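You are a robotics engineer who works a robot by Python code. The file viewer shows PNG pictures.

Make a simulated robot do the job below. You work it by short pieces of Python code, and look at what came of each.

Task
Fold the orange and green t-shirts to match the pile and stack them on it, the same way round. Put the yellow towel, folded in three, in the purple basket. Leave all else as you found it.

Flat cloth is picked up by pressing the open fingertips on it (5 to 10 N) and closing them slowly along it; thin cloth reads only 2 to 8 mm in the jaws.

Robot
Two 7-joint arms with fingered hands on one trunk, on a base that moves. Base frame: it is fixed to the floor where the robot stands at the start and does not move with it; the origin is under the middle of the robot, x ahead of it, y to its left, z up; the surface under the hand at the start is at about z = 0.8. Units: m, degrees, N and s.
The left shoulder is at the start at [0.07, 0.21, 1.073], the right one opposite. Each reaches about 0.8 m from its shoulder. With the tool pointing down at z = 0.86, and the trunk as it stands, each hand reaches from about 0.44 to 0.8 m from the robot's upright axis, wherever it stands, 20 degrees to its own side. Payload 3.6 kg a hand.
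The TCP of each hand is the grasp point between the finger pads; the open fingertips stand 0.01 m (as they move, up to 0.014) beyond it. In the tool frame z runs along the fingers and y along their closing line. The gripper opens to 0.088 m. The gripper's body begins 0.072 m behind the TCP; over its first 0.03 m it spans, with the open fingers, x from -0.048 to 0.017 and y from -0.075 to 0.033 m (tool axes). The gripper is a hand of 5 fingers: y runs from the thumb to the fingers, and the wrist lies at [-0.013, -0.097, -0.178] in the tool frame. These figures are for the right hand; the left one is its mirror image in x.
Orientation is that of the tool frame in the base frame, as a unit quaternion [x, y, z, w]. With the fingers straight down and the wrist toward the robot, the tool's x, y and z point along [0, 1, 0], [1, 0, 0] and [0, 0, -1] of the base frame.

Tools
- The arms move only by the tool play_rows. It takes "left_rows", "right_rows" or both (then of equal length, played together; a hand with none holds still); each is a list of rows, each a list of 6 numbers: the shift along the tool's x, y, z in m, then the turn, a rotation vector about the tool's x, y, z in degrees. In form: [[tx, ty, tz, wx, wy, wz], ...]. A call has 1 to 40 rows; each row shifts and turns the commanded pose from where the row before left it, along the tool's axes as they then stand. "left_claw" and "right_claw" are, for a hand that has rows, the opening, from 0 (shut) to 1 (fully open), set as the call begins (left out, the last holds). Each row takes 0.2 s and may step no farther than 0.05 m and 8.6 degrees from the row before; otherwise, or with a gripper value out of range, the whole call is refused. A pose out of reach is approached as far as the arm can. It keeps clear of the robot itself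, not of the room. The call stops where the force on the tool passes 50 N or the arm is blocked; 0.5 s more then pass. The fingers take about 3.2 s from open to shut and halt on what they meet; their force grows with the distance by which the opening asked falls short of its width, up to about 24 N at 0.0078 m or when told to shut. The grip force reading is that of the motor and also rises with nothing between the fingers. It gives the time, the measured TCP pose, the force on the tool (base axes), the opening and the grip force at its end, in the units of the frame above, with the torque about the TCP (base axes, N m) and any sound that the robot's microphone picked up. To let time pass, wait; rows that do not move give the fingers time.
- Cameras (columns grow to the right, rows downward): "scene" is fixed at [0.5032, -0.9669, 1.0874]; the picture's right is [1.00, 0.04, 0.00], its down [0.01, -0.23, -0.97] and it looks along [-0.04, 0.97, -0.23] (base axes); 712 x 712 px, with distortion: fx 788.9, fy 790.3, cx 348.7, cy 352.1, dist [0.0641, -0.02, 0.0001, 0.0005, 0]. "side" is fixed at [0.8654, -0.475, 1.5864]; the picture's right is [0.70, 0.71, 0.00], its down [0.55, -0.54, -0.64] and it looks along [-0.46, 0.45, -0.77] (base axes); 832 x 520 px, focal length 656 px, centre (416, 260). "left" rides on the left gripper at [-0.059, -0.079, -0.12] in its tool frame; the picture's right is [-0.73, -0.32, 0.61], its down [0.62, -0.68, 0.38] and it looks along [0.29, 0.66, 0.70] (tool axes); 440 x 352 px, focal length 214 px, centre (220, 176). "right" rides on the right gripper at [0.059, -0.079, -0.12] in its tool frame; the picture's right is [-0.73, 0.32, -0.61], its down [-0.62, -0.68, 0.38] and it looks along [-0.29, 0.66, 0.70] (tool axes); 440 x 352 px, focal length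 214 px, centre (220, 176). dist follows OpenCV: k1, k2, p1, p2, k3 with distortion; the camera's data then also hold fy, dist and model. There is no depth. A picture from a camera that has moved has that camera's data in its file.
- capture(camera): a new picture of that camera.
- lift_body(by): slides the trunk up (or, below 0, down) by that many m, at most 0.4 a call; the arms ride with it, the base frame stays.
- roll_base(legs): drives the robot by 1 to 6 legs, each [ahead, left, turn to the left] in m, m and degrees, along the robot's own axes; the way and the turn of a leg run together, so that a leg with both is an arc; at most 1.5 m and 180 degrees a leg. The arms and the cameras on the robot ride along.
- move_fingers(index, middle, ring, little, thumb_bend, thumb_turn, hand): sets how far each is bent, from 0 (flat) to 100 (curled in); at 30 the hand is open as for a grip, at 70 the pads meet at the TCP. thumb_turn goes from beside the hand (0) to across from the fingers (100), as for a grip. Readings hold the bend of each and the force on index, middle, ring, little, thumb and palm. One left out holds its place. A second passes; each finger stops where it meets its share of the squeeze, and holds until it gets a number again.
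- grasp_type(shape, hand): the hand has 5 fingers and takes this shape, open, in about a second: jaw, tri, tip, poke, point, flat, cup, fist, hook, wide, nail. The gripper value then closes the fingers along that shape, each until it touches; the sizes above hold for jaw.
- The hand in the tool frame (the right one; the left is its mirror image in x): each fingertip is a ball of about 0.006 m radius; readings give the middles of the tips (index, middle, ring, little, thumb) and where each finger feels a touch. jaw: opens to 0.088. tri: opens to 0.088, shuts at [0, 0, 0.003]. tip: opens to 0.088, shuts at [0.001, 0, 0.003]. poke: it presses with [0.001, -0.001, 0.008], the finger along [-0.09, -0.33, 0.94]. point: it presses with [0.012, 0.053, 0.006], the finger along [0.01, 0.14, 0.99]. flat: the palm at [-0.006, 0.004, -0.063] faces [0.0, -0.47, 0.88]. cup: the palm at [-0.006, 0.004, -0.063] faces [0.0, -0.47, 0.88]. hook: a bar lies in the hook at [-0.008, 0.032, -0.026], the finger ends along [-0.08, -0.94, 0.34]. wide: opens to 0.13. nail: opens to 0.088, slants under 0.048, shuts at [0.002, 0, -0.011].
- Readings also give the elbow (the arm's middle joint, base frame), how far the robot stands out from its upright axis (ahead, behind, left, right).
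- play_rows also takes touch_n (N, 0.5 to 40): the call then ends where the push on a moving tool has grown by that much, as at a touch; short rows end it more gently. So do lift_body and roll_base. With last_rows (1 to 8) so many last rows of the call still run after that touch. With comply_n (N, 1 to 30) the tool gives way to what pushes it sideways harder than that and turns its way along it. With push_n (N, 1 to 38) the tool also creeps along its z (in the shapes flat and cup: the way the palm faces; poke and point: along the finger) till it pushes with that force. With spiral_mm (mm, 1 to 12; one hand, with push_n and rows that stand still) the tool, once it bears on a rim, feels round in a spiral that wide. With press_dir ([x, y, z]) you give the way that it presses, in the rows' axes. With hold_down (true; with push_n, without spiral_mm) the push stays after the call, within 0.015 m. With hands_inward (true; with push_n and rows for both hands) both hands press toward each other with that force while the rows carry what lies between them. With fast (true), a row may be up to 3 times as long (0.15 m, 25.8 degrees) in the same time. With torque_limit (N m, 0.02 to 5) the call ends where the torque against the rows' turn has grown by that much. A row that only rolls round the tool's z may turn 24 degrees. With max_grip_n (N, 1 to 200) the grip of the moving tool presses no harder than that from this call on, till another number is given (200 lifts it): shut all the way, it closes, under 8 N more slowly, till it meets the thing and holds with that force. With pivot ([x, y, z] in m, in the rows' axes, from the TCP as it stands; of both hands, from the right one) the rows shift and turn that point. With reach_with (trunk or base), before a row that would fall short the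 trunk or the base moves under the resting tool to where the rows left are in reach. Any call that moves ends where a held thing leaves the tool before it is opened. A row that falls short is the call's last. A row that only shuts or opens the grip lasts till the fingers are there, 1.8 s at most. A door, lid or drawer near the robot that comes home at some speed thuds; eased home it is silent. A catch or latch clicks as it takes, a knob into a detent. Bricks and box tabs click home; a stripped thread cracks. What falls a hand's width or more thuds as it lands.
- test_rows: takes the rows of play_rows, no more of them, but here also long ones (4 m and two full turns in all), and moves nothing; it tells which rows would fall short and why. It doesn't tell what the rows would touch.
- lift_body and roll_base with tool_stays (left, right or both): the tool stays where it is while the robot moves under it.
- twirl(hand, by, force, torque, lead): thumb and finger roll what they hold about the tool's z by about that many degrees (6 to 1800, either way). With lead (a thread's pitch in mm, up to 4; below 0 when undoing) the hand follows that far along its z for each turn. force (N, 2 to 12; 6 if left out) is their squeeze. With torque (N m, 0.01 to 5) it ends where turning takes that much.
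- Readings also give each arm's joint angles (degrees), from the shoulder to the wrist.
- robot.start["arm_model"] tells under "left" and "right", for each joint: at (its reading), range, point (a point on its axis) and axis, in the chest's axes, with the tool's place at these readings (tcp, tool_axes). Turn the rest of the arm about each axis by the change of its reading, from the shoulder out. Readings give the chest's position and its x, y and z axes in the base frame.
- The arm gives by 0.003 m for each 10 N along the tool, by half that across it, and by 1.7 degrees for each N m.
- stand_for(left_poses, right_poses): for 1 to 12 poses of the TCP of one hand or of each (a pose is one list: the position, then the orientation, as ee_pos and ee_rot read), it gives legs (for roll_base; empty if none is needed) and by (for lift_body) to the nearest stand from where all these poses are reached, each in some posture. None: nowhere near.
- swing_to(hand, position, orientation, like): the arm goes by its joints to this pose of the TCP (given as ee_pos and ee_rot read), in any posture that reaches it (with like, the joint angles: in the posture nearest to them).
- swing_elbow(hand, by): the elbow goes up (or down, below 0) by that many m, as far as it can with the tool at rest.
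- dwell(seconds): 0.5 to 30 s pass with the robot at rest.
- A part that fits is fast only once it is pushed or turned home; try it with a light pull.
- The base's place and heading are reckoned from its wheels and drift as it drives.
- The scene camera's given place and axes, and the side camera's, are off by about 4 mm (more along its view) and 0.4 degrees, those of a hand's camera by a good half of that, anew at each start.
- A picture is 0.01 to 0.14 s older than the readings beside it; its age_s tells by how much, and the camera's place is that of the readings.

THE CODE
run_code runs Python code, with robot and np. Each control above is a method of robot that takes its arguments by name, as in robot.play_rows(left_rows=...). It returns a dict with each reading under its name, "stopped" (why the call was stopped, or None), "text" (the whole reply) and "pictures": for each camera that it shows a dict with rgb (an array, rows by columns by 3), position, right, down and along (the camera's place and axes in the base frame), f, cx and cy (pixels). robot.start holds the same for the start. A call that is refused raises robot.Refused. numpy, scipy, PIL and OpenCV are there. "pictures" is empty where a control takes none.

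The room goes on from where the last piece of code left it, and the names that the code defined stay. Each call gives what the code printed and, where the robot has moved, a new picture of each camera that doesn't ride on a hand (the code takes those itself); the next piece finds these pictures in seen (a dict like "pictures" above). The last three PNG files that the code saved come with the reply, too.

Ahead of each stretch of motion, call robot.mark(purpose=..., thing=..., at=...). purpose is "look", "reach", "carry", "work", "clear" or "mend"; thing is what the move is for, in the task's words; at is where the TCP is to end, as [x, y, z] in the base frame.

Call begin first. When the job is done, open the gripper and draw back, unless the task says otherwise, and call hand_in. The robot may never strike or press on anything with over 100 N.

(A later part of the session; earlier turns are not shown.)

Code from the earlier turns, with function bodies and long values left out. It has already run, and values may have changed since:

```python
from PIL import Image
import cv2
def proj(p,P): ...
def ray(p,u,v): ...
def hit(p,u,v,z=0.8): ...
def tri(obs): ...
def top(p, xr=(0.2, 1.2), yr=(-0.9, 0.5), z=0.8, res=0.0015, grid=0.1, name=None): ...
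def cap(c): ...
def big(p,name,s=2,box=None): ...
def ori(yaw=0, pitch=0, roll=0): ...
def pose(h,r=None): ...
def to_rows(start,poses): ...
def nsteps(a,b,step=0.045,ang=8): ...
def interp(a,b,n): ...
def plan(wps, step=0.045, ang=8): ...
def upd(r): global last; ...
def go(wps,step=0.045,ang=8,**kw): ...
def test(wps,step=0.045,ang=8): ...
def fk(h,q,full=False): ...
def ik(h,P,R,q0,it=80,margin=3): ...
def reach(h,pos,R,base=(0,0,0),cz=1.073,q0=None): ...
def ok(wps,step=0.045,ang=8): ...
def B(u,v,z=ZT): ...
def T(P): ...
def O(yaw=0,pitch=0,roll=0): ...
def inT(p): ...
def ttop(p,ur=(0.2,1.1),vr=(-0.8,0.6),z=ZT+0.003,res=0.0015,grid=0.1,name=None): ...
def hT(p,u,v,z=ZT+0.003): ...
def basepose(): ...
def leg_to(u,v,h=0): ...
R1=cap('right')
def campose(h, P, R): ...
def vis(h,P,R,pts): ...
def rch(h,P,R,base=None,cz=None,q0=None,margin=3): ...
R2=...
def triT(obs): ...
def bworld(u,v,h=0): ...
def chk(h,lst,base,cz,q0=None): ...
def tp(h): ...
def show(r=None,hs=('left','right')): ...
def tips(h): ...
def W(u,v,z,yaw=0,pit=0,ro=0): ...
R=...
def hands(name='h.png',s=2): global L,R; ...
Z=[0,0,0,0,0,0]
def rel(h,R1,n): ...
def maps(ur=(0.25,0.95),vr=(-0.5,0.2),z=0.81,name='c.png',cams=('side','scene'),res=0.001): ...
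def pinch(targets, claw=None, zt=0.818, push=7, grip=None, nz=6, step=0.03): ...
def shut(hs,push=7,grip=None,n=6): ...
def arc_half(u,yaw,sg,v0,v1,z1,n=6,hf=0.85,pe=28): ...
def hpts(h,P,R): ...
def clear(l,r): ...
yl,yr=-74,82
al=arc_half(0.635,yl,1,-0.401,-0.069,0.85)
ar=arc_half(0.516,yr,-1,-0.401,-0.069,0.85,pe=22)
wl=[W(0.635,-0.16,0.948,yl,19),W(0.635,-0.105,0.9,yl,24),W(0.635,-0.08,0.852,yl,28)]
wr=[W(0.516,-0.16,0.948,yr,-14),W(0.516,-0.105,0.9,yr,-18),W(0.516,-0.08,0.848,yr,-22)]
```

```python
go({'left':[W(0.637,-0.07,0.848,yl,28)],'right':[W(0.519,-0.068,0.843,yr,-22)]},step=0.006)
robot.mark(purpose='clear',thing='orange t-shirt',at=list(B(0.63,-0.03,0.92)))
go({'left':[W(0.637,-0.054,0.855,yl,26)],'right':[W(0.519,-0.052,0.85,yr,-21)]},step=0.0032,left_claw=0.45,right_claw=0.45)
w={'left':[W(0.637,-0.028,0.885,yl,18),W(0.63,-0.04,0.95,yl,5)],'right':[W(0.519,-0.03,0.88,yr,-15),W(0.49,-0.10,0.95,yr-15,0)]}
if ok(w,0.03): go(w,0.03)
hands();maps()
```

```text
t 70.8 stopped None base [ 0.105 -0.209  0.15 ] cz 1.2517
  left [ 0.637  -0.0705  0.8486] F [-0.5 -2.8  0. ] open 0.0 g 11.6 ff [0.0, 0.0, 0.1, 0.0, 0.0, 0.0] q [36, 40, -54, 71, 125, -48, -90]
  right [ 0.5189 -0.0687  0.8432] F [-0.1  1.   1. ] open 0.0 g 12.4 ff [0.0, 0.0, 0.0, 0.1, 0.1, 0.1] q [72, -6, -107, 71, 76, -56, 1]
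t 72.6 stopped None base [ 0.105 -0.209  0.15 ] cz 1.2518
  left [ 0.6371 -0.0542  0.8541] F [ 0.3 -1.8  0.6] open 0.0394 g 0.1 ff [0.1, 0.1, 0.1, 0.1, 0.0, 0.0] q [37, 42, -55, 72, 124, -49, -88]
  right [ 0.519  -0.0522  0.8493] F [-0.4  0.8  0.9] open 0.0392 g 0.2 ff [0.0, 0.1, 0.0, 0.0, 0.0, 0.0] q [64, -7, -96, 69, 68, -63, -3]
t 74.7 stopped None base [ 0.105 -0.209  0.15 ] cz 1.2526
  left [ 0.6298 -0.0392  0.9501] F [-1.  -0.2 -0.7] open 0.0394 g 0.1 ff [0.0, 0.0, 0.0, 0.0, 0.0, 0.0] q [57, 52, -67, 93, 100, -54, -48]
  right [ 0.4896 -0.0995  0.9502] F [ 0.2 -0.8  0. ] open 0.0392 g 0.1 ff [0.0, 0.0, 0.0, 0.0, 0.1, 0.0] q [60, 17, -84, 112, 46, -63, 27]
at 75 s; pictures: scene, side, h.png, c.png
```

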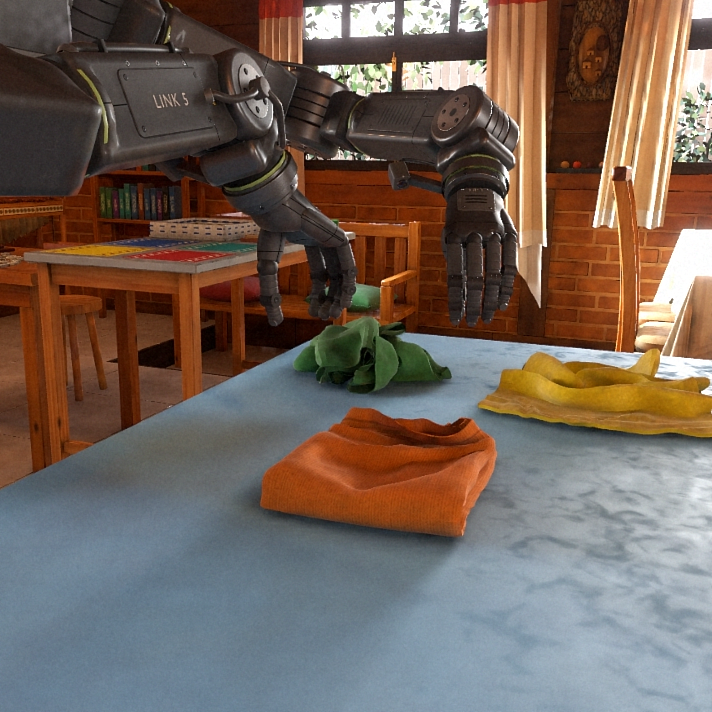

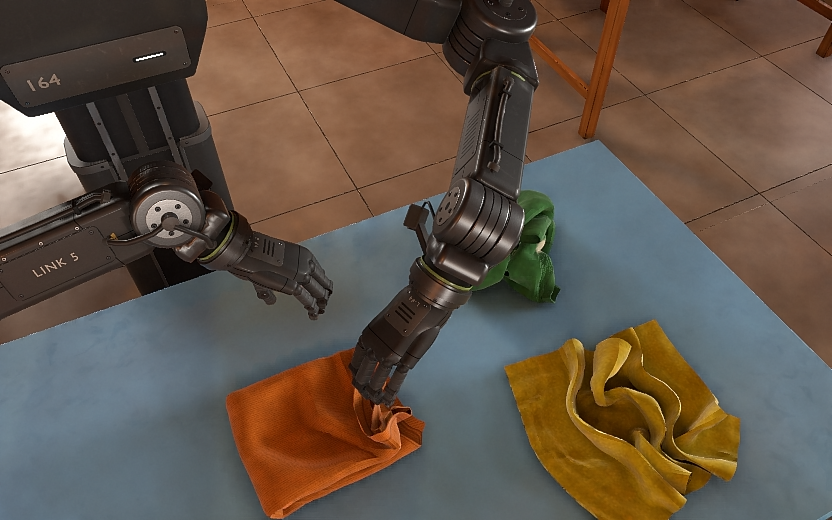

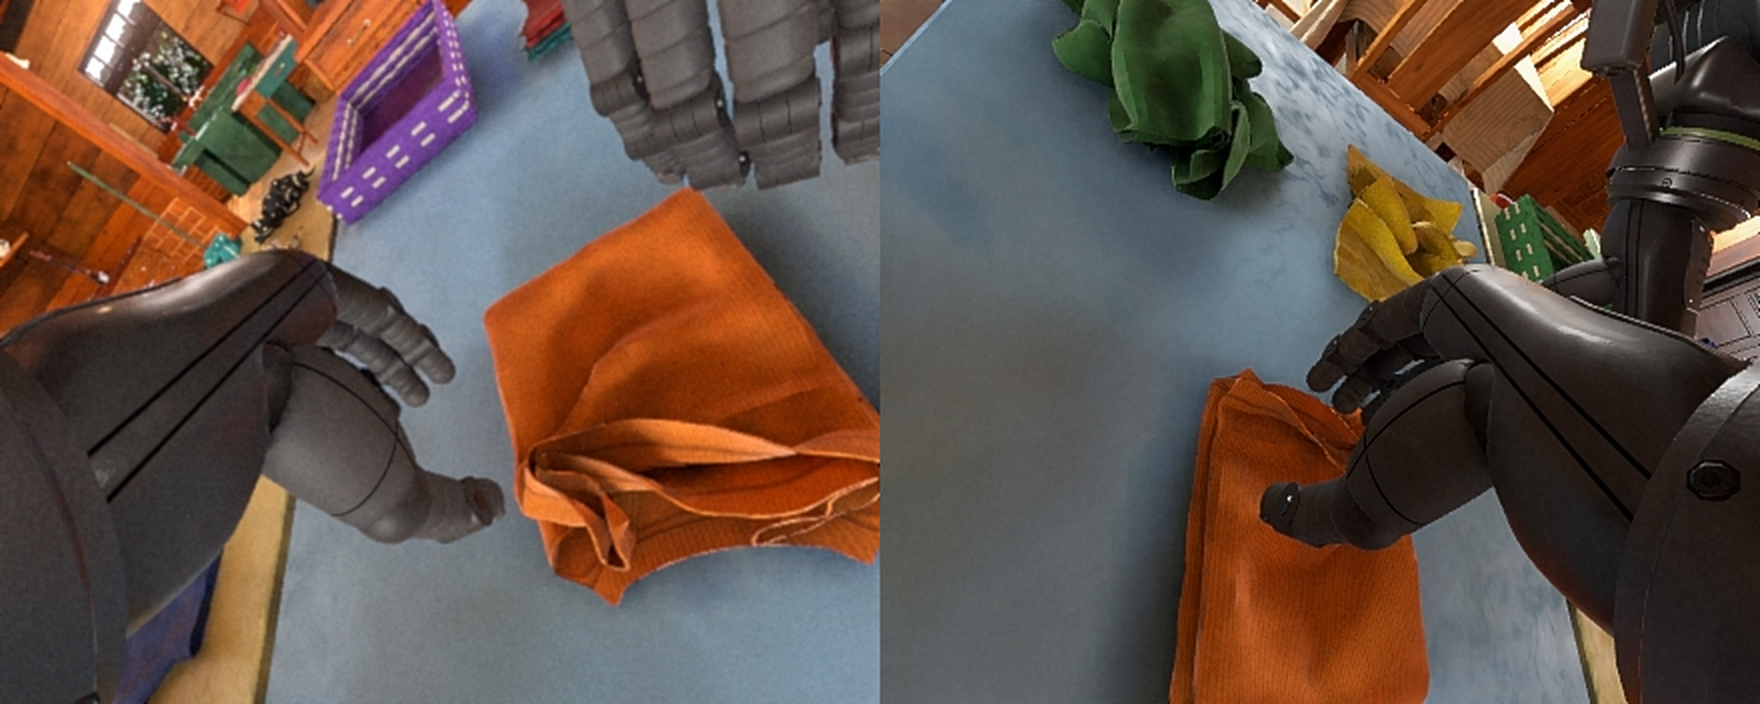

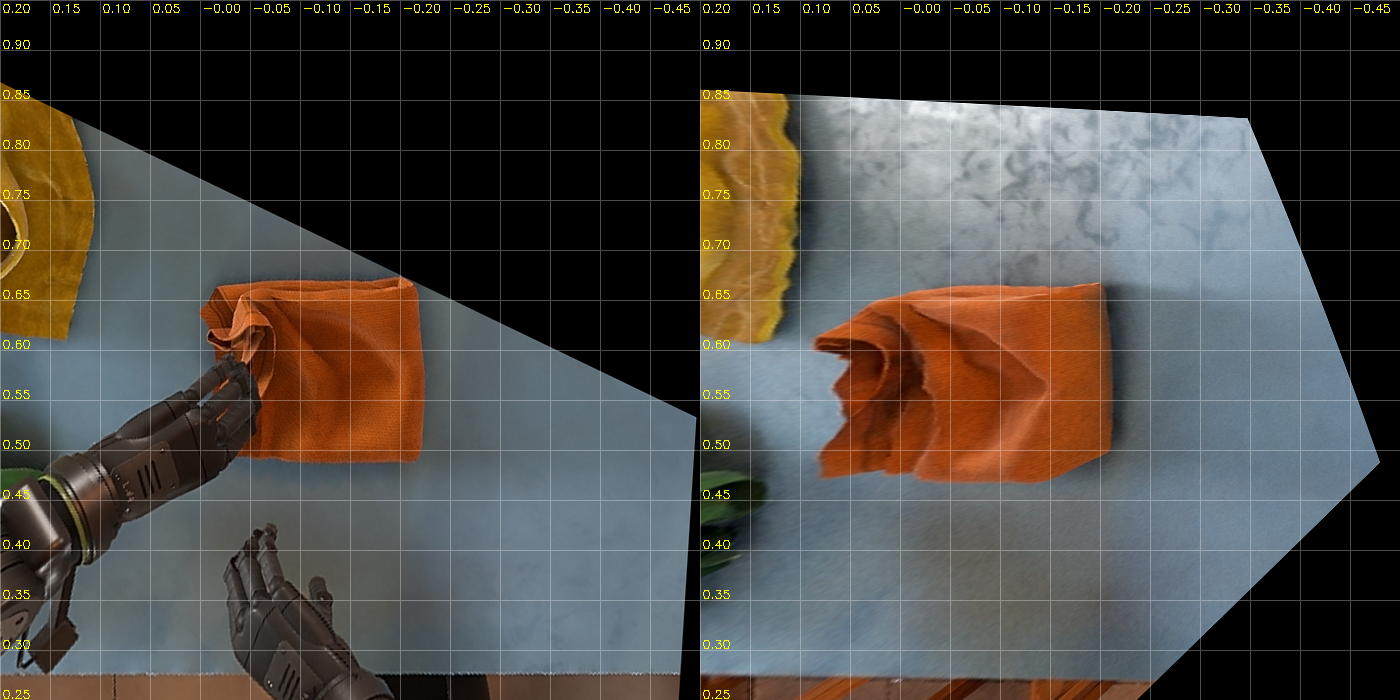

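```python
print('cabinet corner if on floor',hT(R2,750/2.5,690/2.5,0),hT(R2,715/2.5,875/2.5,0),hT(R1,600/2,550/2,0),hT(R1,580/2,700/2,0))
print('table leg',hT(R2,256/2.5,800/2.5,0),hT(R2,330/2.5,845/2.5,0))
print('table right edge',hT(R2,668/2.5,660/2.5,0.801),hT(R2,600/2.5,878/2.5,0.801))
# pile
pc=[hT(R2,118/2.5,365/2.5,0.828),hT(R2,265/2.5,617/2.5,0.828),hT(R2,493/2.5,484/2.5,0.833),hT(R2,378/2.5,298/2.5,0.833),hT(R2,426/2.5,336/2.5,0.833),hT(R2,487/2.5,433/2.5,0.833)]
print(pc)
ax=(pc[2]+pc[3]-pc[0]-pc[1]);print(np.degrees(np.arctan2(ax[1],ax[0])),(pc[0]+pc[1])/2)
for base in [(-0.1,-0.62),(-0.05,-0.62),(-0.1,-0.55),(-0.15,-0.6),(-0.1,-0.7)]:
  for cz in [1.15,1.25]:
    print(base,cz,chk('left',[(0.58,-0.67,1.10,-14,10),(0.55,-0.665,1.06,-14,20),(0.46,-0.64,1.0,-14,30),(0.39,-0.622,0.93,-14,35),(0.36,-0.615,0.86,-14,40),(0.33,-0.61,0.9,-14,30)],base,cz))
```

```text
cabinet corner if on floor [ 1.3318 -2.063   0.    ] [ 0.7794 -2.0701  0.    ] [ 1.3508 -2.0921  0.    ] [ 0.7614 -2.0494  0.    ]
table leg [ 0.3115 -0.9505  0.    ] [ 0.3271 -1.1078  0.    ]
table right edge [ 0.5373 -1.0017  0.801 ] [ 0.3507 -1.006   0.801 ]
[array([ 0.3723, -0.5312,  0.828 ]), array([ 0.3259, -0.6945,  0.828 ]), array([ 0.5062, -0.7469,  0.833 ]), array([ 0.5524, -0.5727,  0.833 ]), array([ 0.5632, -0.6198,  0.833 ]), array([ 0.539 , -0.7146,  0.833 ])]
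-14.603399054726516 [ 0.3491  -0.61285  0.828  ]
(-0.1, -0.62) 1.15 ('######', array([ -4.,   3., -37., 135., -23., -67.,  19.]))
(-0.1, -0.62) 1.25 ('######', array([ -3.,  16., -45., 121., -32., -53.,  44.]))
(-0.05, -0.62) 1.15 ('##.##.', array([-14.,   2., -41., 141., -31., -64.,  17.]))
(-0.05, -0.62) 1.25 ('######', array([-12.,  17., -46., 127., -40., -52.,  45.]))
(-0.1, -0.55) 1.15 ('######', array([ -1.,  -6., -46., 125., -34., -67.,  24.]))
(-0.1, -0.55) 1.25 ('######', array([ -0.,   5., -51., 112., -40., -55.,  45.]))
(-0.15, -0.6) 1.15 ('######', array([  8.,   4., -39., 124., -21., -68.,  26.]))
(-0.15, -0.6) 1.25 ('######', array([  8.,  14., -48., 111., -29., -54.,  47.]))
(-0.1, -0.7) 1.15 ('#####.', array([  3.,  31., -36., 141., -11., -67.,  39.]))
(-0.1, -0.7) 1.25 ('######', array([ -1.,  36., -45., 127., -27., -51.,  56.]))
at 75 s; pictures: none, as the robot has not moved
```

```python
wl=[W(0.59,-0.17,0.90,-86,-12),W(0.576,-0.207,0.845,-90,-20),W(0.576,-0.206,0.826,-90,-20)]
wr=[W(0.50,-0.33,0.99,40,5),W(0.52,-0.44,1.0,25,8),W(0.525,-0.46,1.0,20,8)]
if ok({'left':wl,'right':wr}):
    robot.mark(purpose='reach',thing='folded orange t-shirt, fold edge',at=list(wl[-1][0]))
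    go({'left':wl,'right':wr},left_claw=0.58)
    go({'left':[W(0.576,-0.206,0.816,-90,-20)]},step=0.004,touch_n=3.5)
    print(tips('left'))
    hands()
```

```text
t 78.3 stopped None base [ 0.105 -0.209  0.15 ] cz 1.2518
  left [ 0.5741 -0.2062  0.826 ] F [-0.1  0.2 -0.5] open 0.0517 g 0.0 ff [0.0, 0.0, 0.0, 0.0, 0.1, 0.0] q [60, 18, -88, 80, 71, -62, -29]
  right [ 0.5264 -0.4599  0.9998] F [ 0.  -0.9 -0.3] open 0.0392 g 0.0 ff [0.1, 0.1, 0.0, 0.1, 0.0, 0.1] q [49, 85, -69, 138, 39, -44, 51]
t 79.6 stopped stopped in row 3 (left hand): the force on the tool changed by as much as was asked; the commanded pose now lies on the row's line, as far along as the tool got base [ 0.105 -0.209  0.15 ] cz 1.2522
  left [ 0.5753 -0.206   0.8202] F [-0.9  1.  -0.3] open 0.0508 g 0.1 ff [0.2, 0.2, 0.0, 0.1, 0.0, 0.1] q [60, 18, -89, 79, 72, -61, -30]
[[ 0.57   -0.2344  0.8075]
 [ 0.584  -0.2351  0.807 ]
 [ 0.5975 -0.2362  0.8078]
 [ 0.6114 -0.2412  0.8184]
 [ 0.5758 -0.1742  0.8282]]
at 80 s; pictures: scene, side, h.png
```

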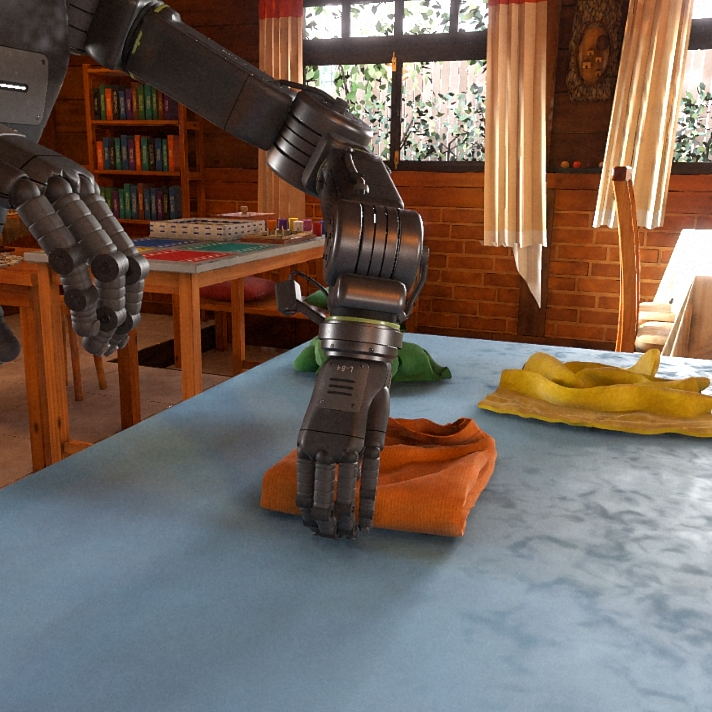

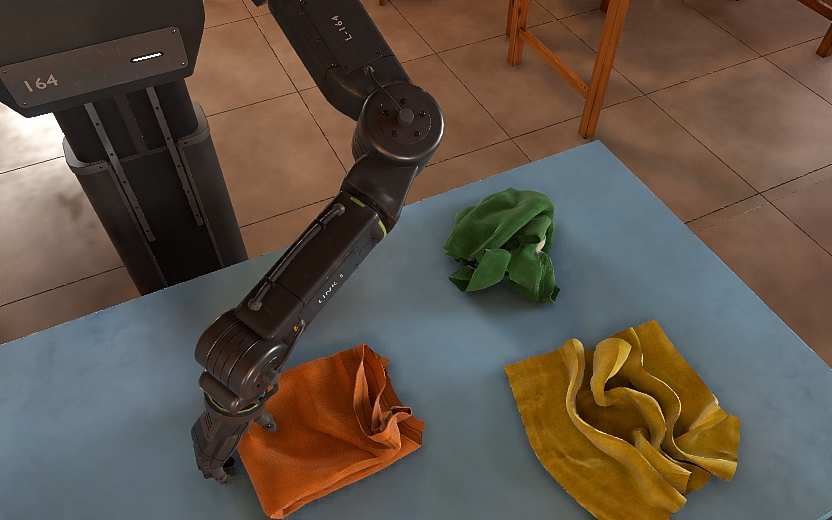

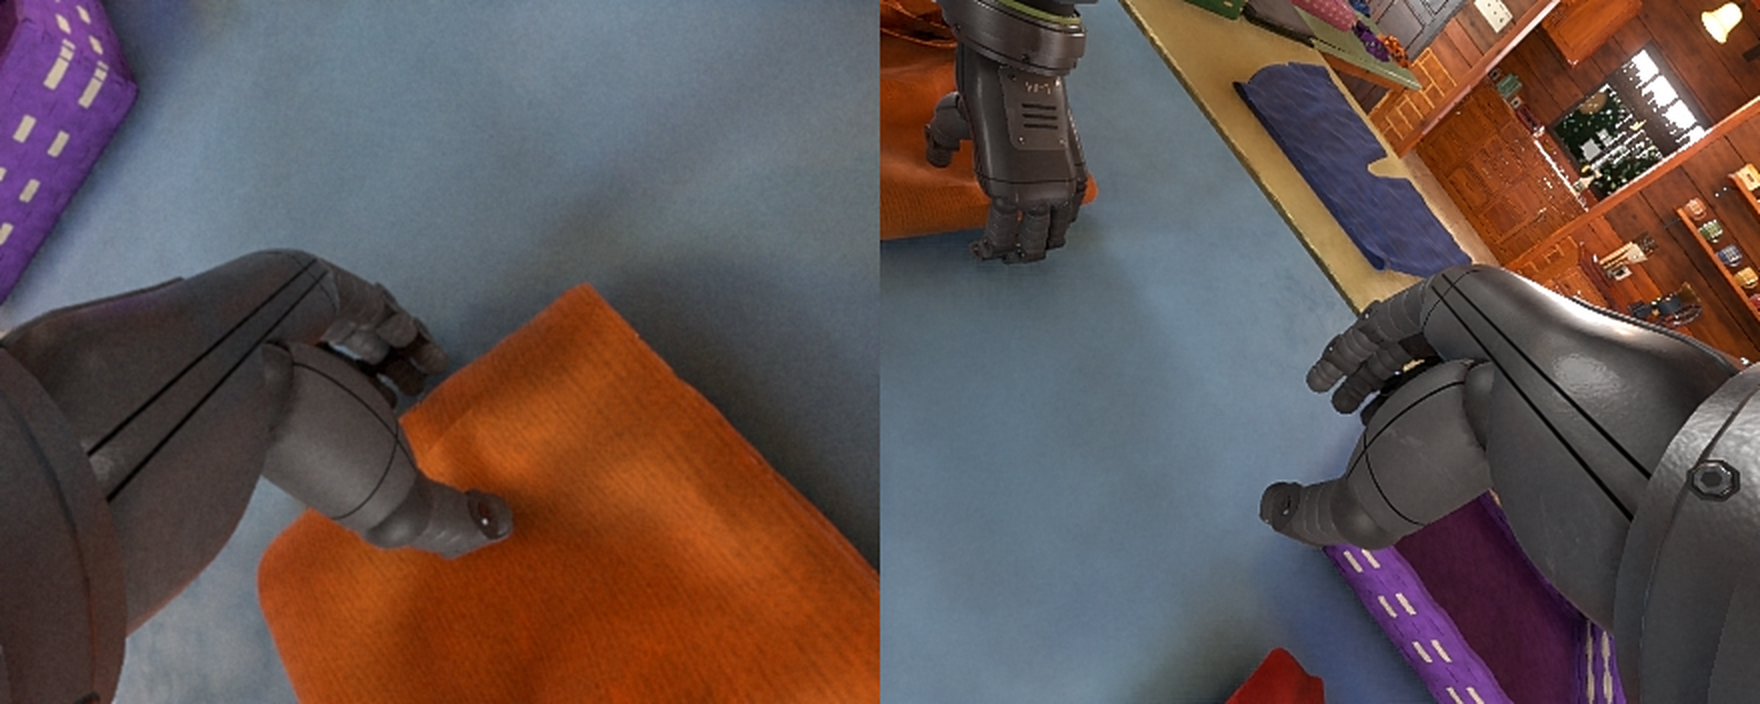

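```python
go({'left':[W(0.576,-0.196,0.8135,-90,-20)]},step=0.0014,left_claw=0,max_grip_n=14)
print(tips('left'))
hands()
```

```text
t 82.4 stopped None base [ 0.105 -0.209  0.15 ] cz 1.2523
  left [ 0.576  -0.1962  0.8145] F [-0.3  0.3  2.1] open 0.0 g 13.6 ff [0.0, 0.0, 0.0, 0.0, 0.0, 0.0] q [60, 19, -90, 78, 72, -61, -31]
[[ 0.5714 -0.1986  0.809 ]
 [ 0.5863 -0.1972  0.8104]
 [ 0.5992 -0.195   0.8136]
 [ 0.6114 -0.2001  0.8241]
 [ 0.5753 -0.1798  0.8158]]
at 83 s; pictures: scene, side, h.png
```

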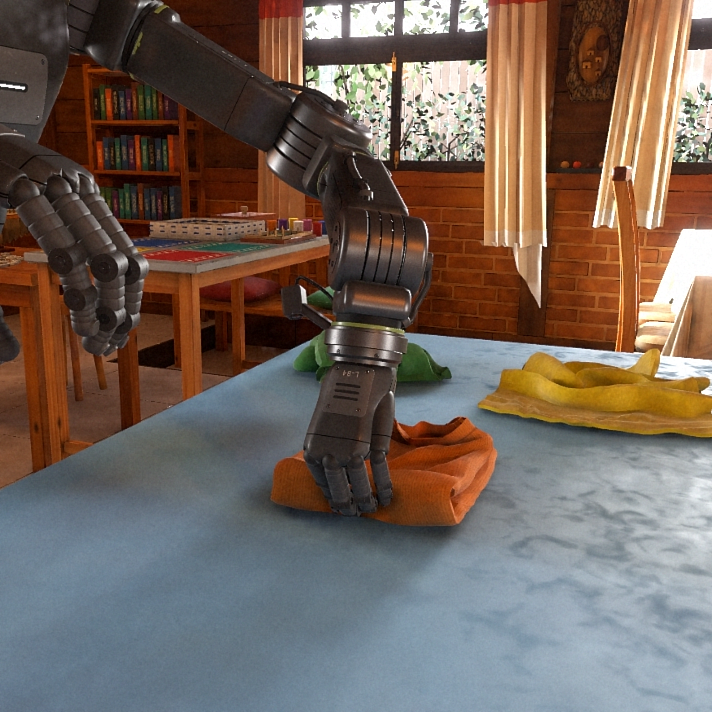

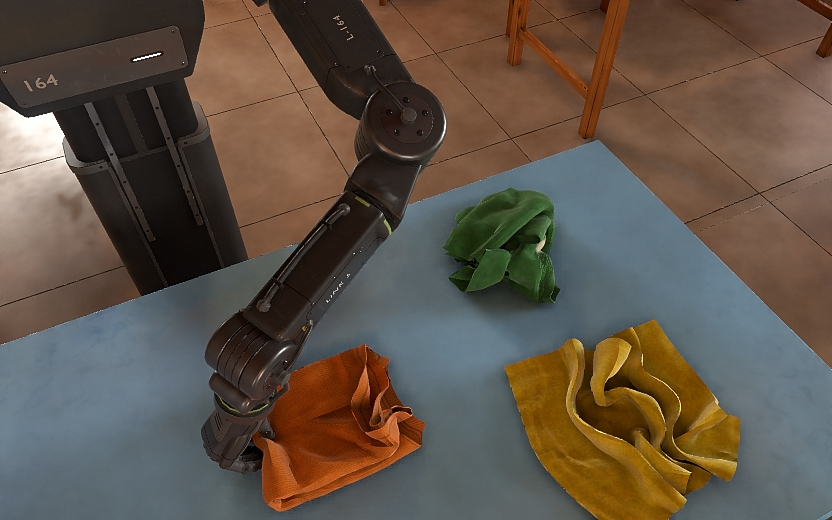

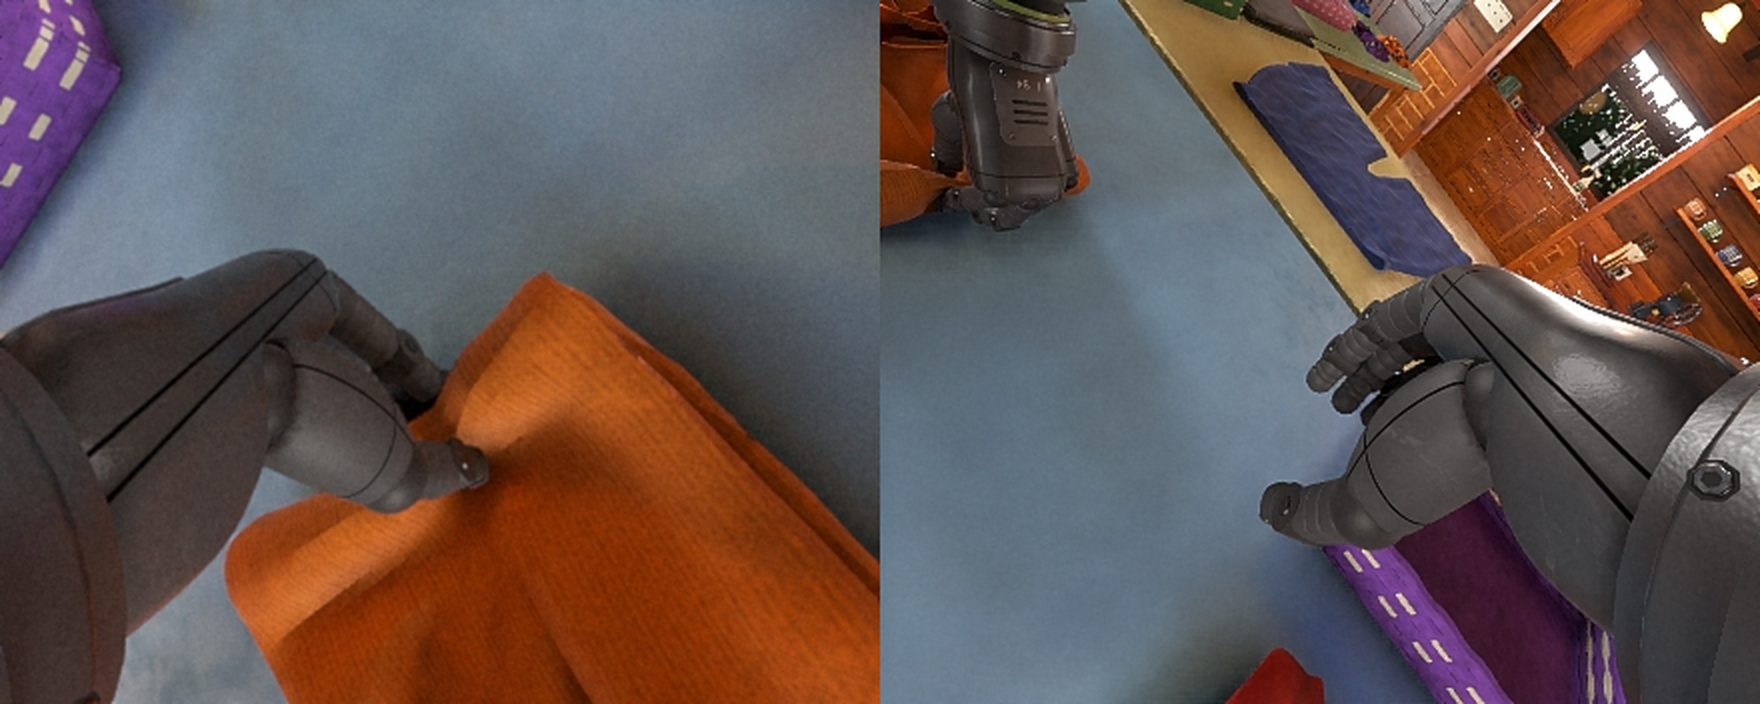

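```python
wl=[W(0.576,-0.18,0.88,-90,-14),W(0.576,-0.14,0.97,-88,-6),W(0.576,-0.11,1.03,-80,0),W(0.60,-0.11,1.06,-50,5)]
if ok({'left':wl},0.03,6):
    robot.mark(purpose='carry',thing='folded orange t-shirt to the pile',at=list(B(0.36,-0.615,0.86)))
    go({'left':wl},0.03,6)
    hands()
```

```text
t 87.2 stopped None base [ 0.105 -0.209  0.15 ] cz 1.252
  left [ 0.5988 -0.1085  1.0593] F [ 0.3 -0.6 -1.3] open 0.0 g 13.9 ff [0.1, 0.0, 0.0, 0.0, 0.0, 0.0] q [69, 53, -70, 118, 70, -58, 15]
at 88 s; pictures: scene, side, h.png
```

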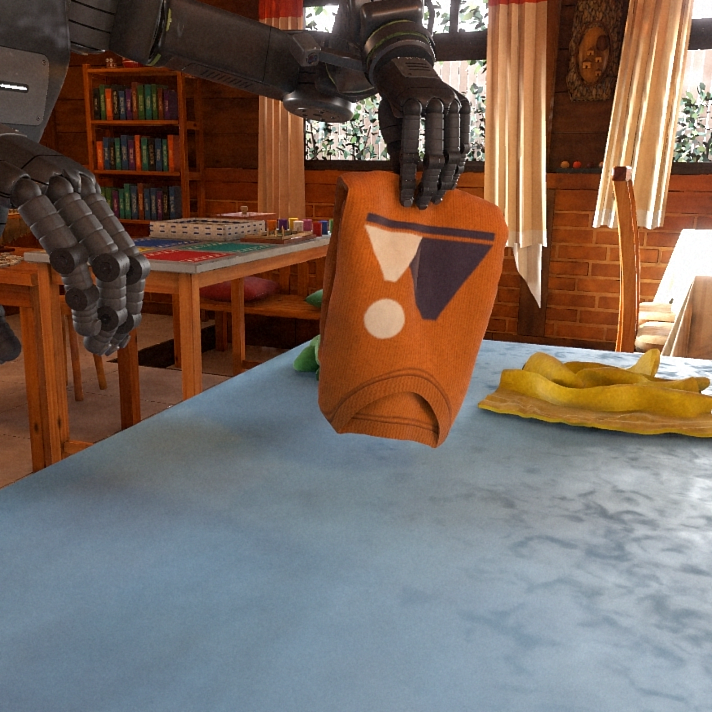

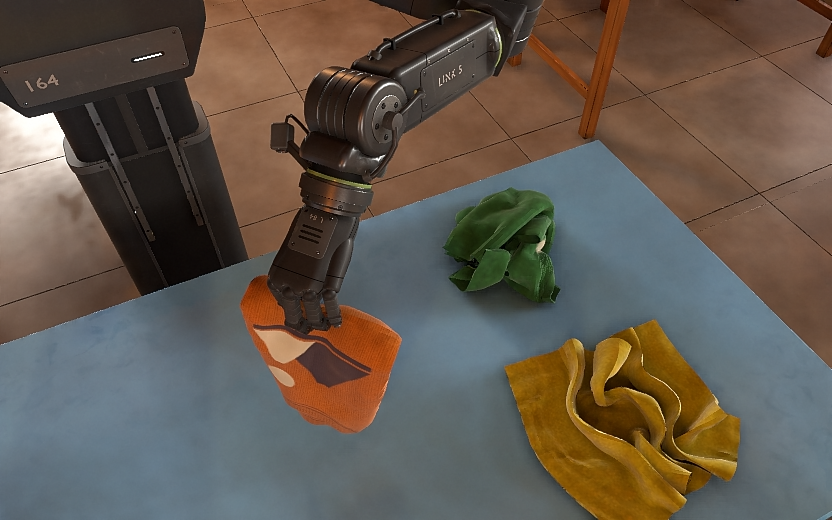

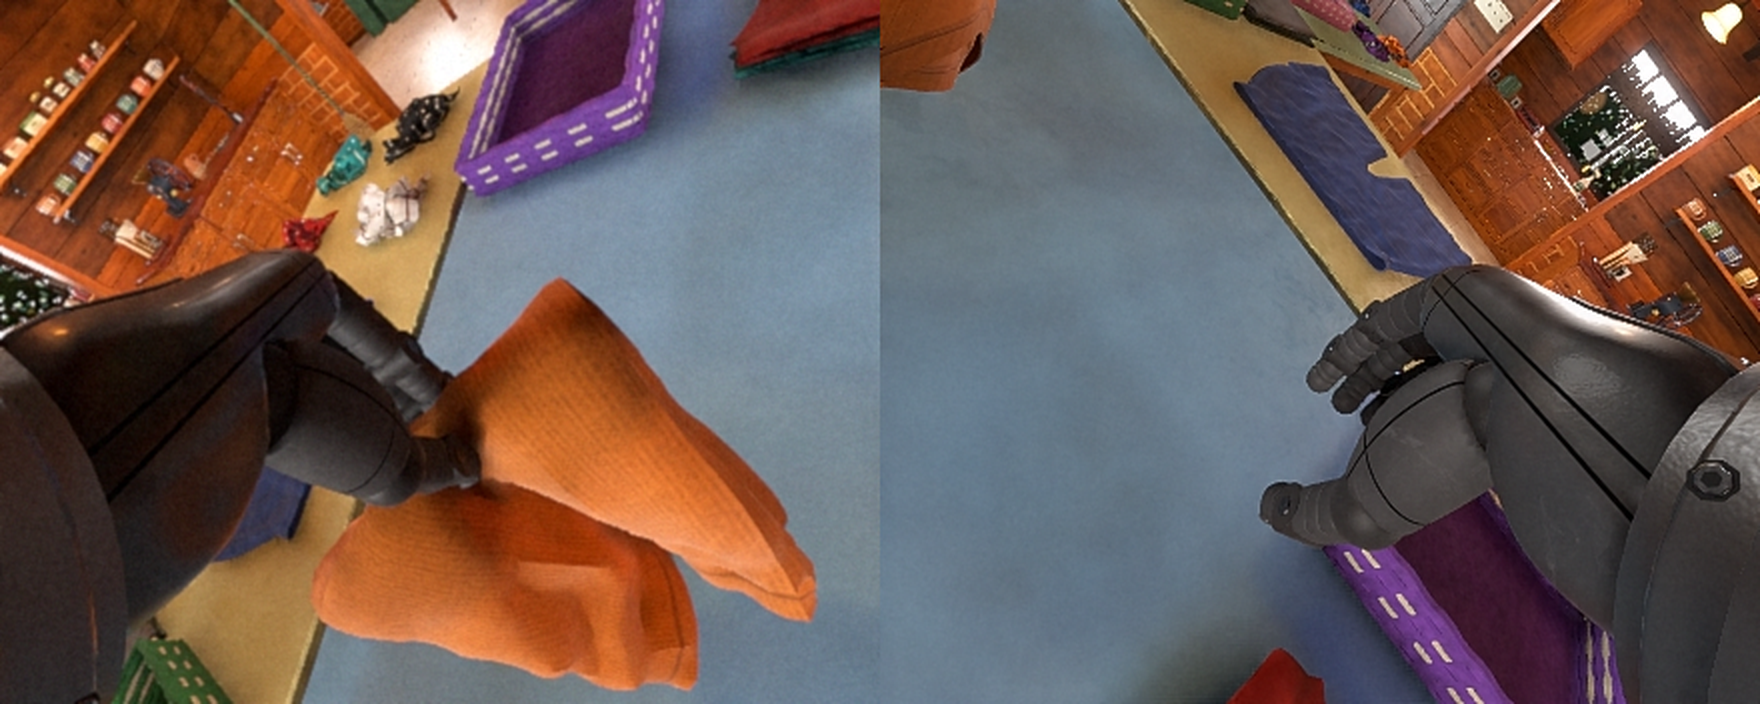

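```python
upd(robot.roll_base(legs=[leg_to(-0.1,-0.62)]));show()
PA=np.radians(-14.6);pa=np.array([np.cos(PA),np.sin(PA)]);pn=np.array([-pa[1],pa[0]]);PF=np.array([0.349,-0.613])
def PW(a,n,z,pit,dy=0,ro=0):
    p=PF+a*pa+n*pn;return W(p[0],p[1],z,-14.6+dy,pit,ro)
wl=[PW(0.19,-0.005,1.075,35)]
wr=[W(0.46,-0.95,0.99,70,10)]
print(clear(wl[0],wr[0]))
if ok({'left':wl,'right':wr},0.03,6):
    go({'left':wl,'right':wr},0.03,6)
    hands()
```

```text
t 92.7 stopped None base [-0.099 -0.621 -0.25 ] cz 1.252
  left [ 0.3958 -0.522   1.0591] F [ 0.1 -0.6 -1.3] open 0.0 g 14.0 ff [0.0, 0.0, 0.1, 0.0, 0.0, 0.0] q [69, 53, -70, 118, 71, -58, 15]
  right [ 0.3209 -0.8726  0.9997] F [ 0.1 -0.5  0.2] open 0.0392 g 0.0 ff [0.0, 0.0, 0.1, 0.1, 0.1, 0.1] q [49, 85, -69, 138, 39, -44, 50]
0.231
t 95.5 stopped None base [-0.099 -0.621 -0.25 ] cz 1.2515
  left [ 0.5303 -0.6664  1.0753] F [ 1.  -2.4 -2.5] open 0.0 g 14.1 ff [0.1, 0.0, 0.1, 0.1, 0.0, 0.1] q [60, 18, -68, 98, 0, -64, 64]
  right [ 0.459  -0.9507  0.99  ] F [ 0.5 -0.5 -0.7] open 0.0392 g 0.1 ff [0.0, 0.0, 0.1, 0.0, 0.0, 0.0] q [59, 59, -61, 71, 119, -68, -72]
at 96 s; pictures: scene, side, h.png
```

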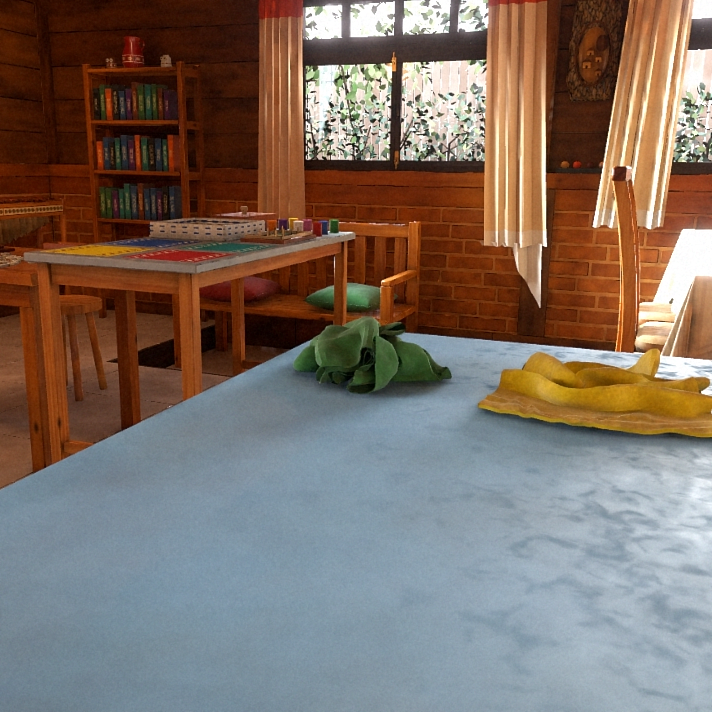

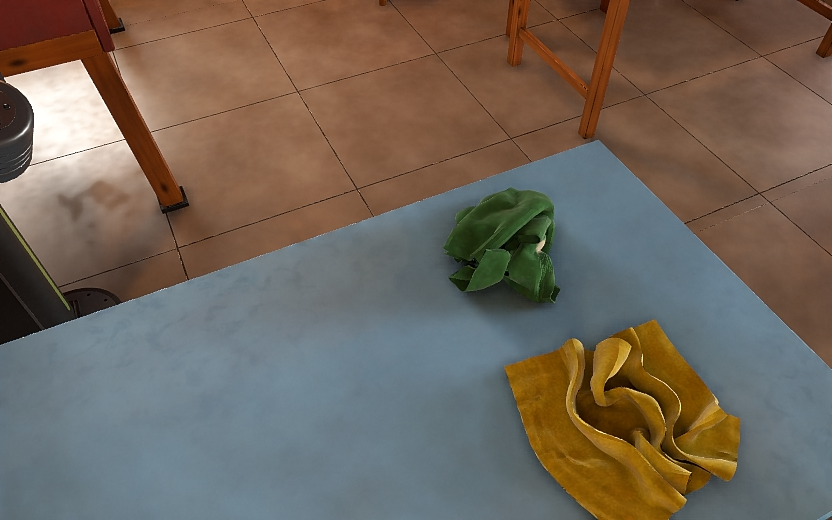

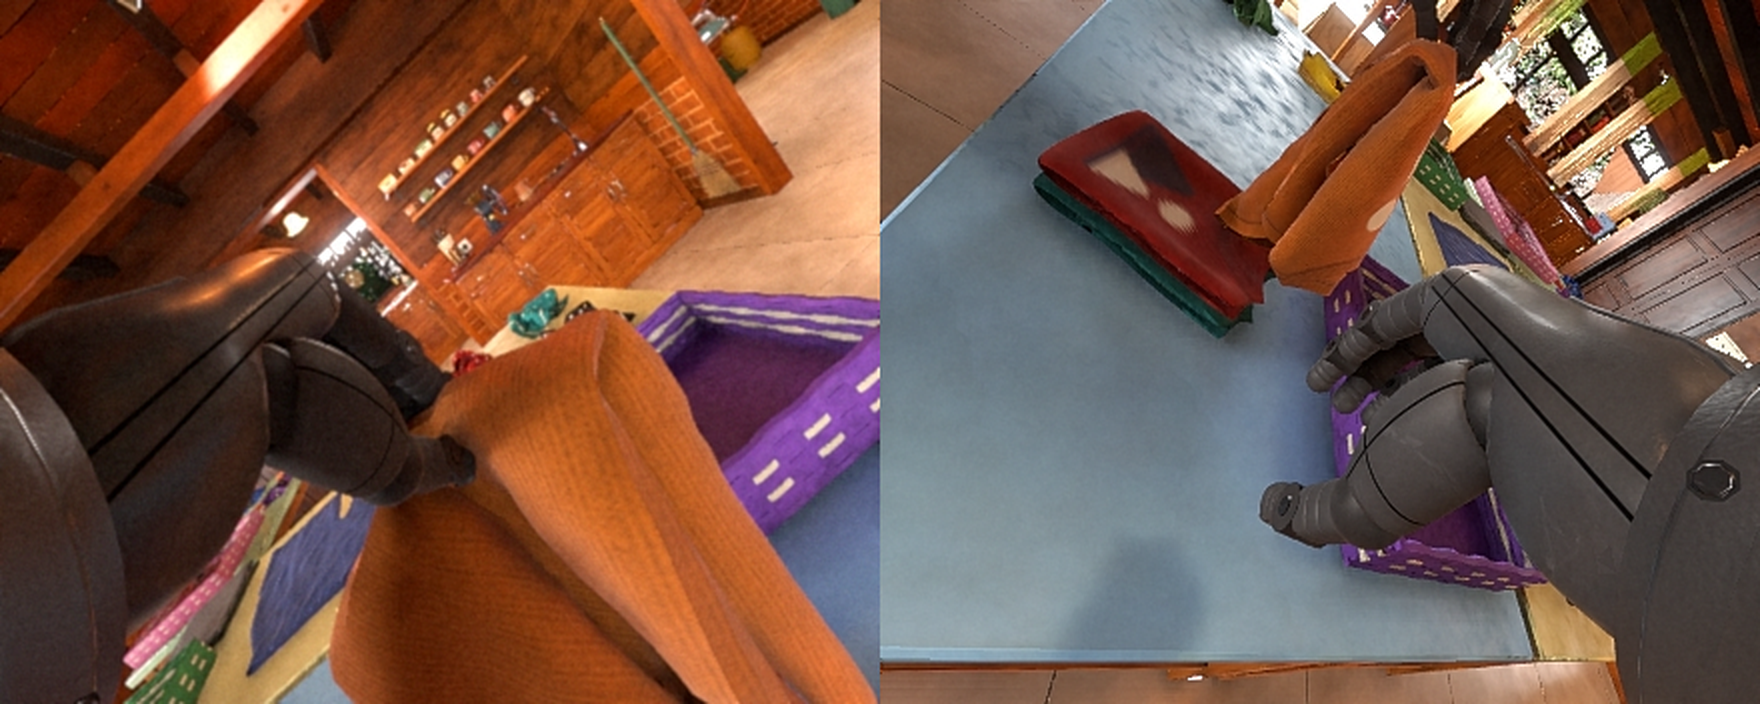

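```python
def vplane(p,o,d,ar=(-0.1,0.35),zr=(0.78,1.15),res=0.0006,grid=0.05):
    # vertical plane through table point o (u,v) along unit d
    a=np.arange(ar[0],ar[1],res);z=np.arange(zr[1],zr[0],-res);A,Zz=np.meshgrid(a,z)
    P=np.stack([o[0]+A*d[0],o[1]+A*d[1],Zz],-1)
    uv,zz=proj(inT(p),P);uv[zz<=0.01]=-100
    im=np.ascontiguousarray(cv2.remap(p['rgb'],uv[...,0].astype(np.float32),uv[...,1].astype(np.float32),cv2.INTER_CUBIC));ov=im.copy()
    for x in np.arange(np.ceil(ar[0]/grid-1e-6)*grid,ar[1],grid):
        c=int((x-ar[0])/res);cv2.line(ov,(c,0),(c,im.shape[0]),(255,255,255),1);cv2.putText(im,f'{x:.2f}',(c+2,12),0,0.4,(255,255,0),1)
    for x in np.arange(np.ceil(zr[0]/grid-1e-6)*grid,zr[1],grid):
        r=int((zr[1]-x)/res);cv2.line(ov,(0,r),(im.shape[1],r),(255,255,255),1);cv2.putText(im,f'{x:.2f}',(2,r-2),0,0.4,(255,255,0),1)
    return cv2.addWeighted(ov,0.25,im,0.75,0)
def pileview(z=0.835,name='c.png'):
    a=vplane(R,PF-0.085*pn,pa);b=ttop(R,(0.28,0.65),(-0.83,-0.46),z=z,res=0.0006,grid=0.05)
    b=b.copy()
    for q in [pc[0],pc[1],pc[2],pc[3],pc[4],pc[5]]:
        cv2.circle(b,(int((-0.46-q[1])/0.0006),int((0.65-q[0])/0.0006)),4,(0,255,255),1)
    h=min(a.shape[0],b.shape[0]);Image.fromarray(np.hstack([a[:h],b[:h]])).save(name)
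pileview()
```

```text
at 96 s; pictures: c.png
```

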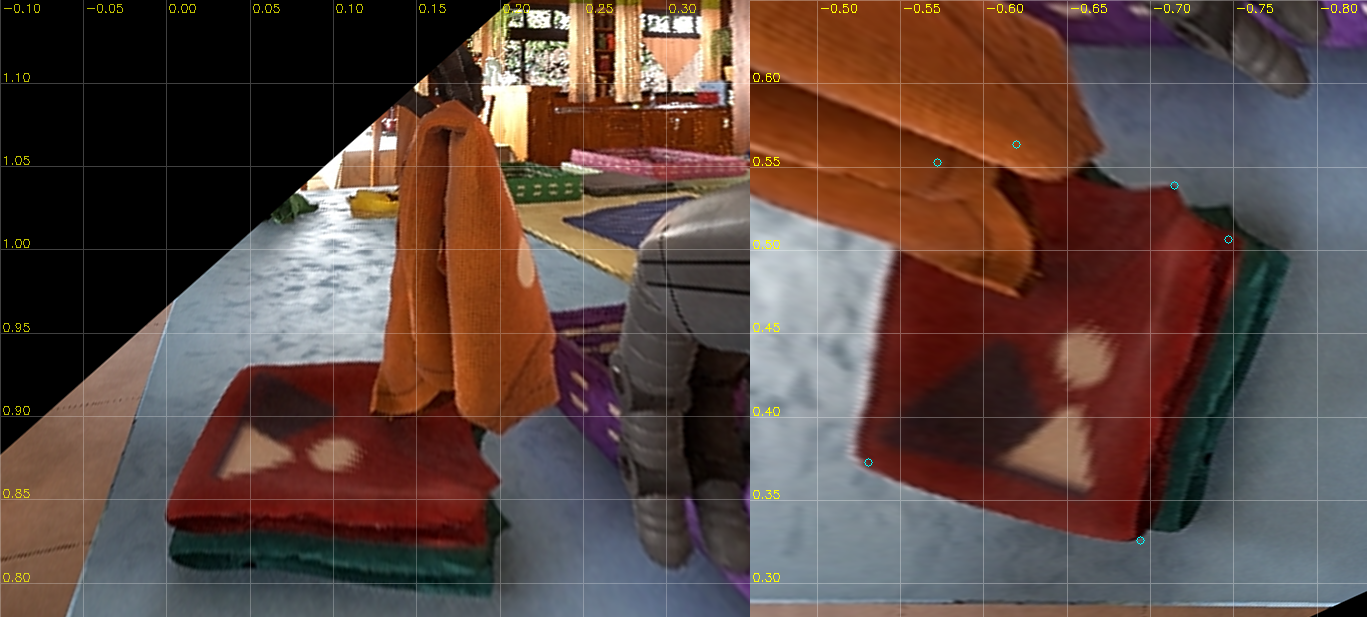

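```python
path=[PW(0.232,-0.005,1.05,38),PW(0.215,-0.005,1.022,40),PW(0.165,-0.005,1.012,42),PW(0.115,-0.005,0.99,45),PW(0.07,-0.005,0.95,48),PW(0.036,-0.005,0.897,51),PW(0.024,-0.005,0.862,52),PW(-0.04,-0.005,0.872,45)]
if ok({'left':path},0.02,6):
    go({'left':path[:4]},0.02,6)
    hands();pileview()
```

```text
t 102.1 stopped None base [-0.099 -0.621 -0.25 ] cz 1.2518
  left [ 0.4594 -0.6477  0.9901] F [ 1.4 -3.5 -2.2] open 0.0 g 14.0 ff [0.0, 0.0, 0.0, 0.0, 0.0, 0.0] q [40, 25, -72, 108, -31, -60, 78]
at 102 s; pictures: scene, side, h.png, c.png
```

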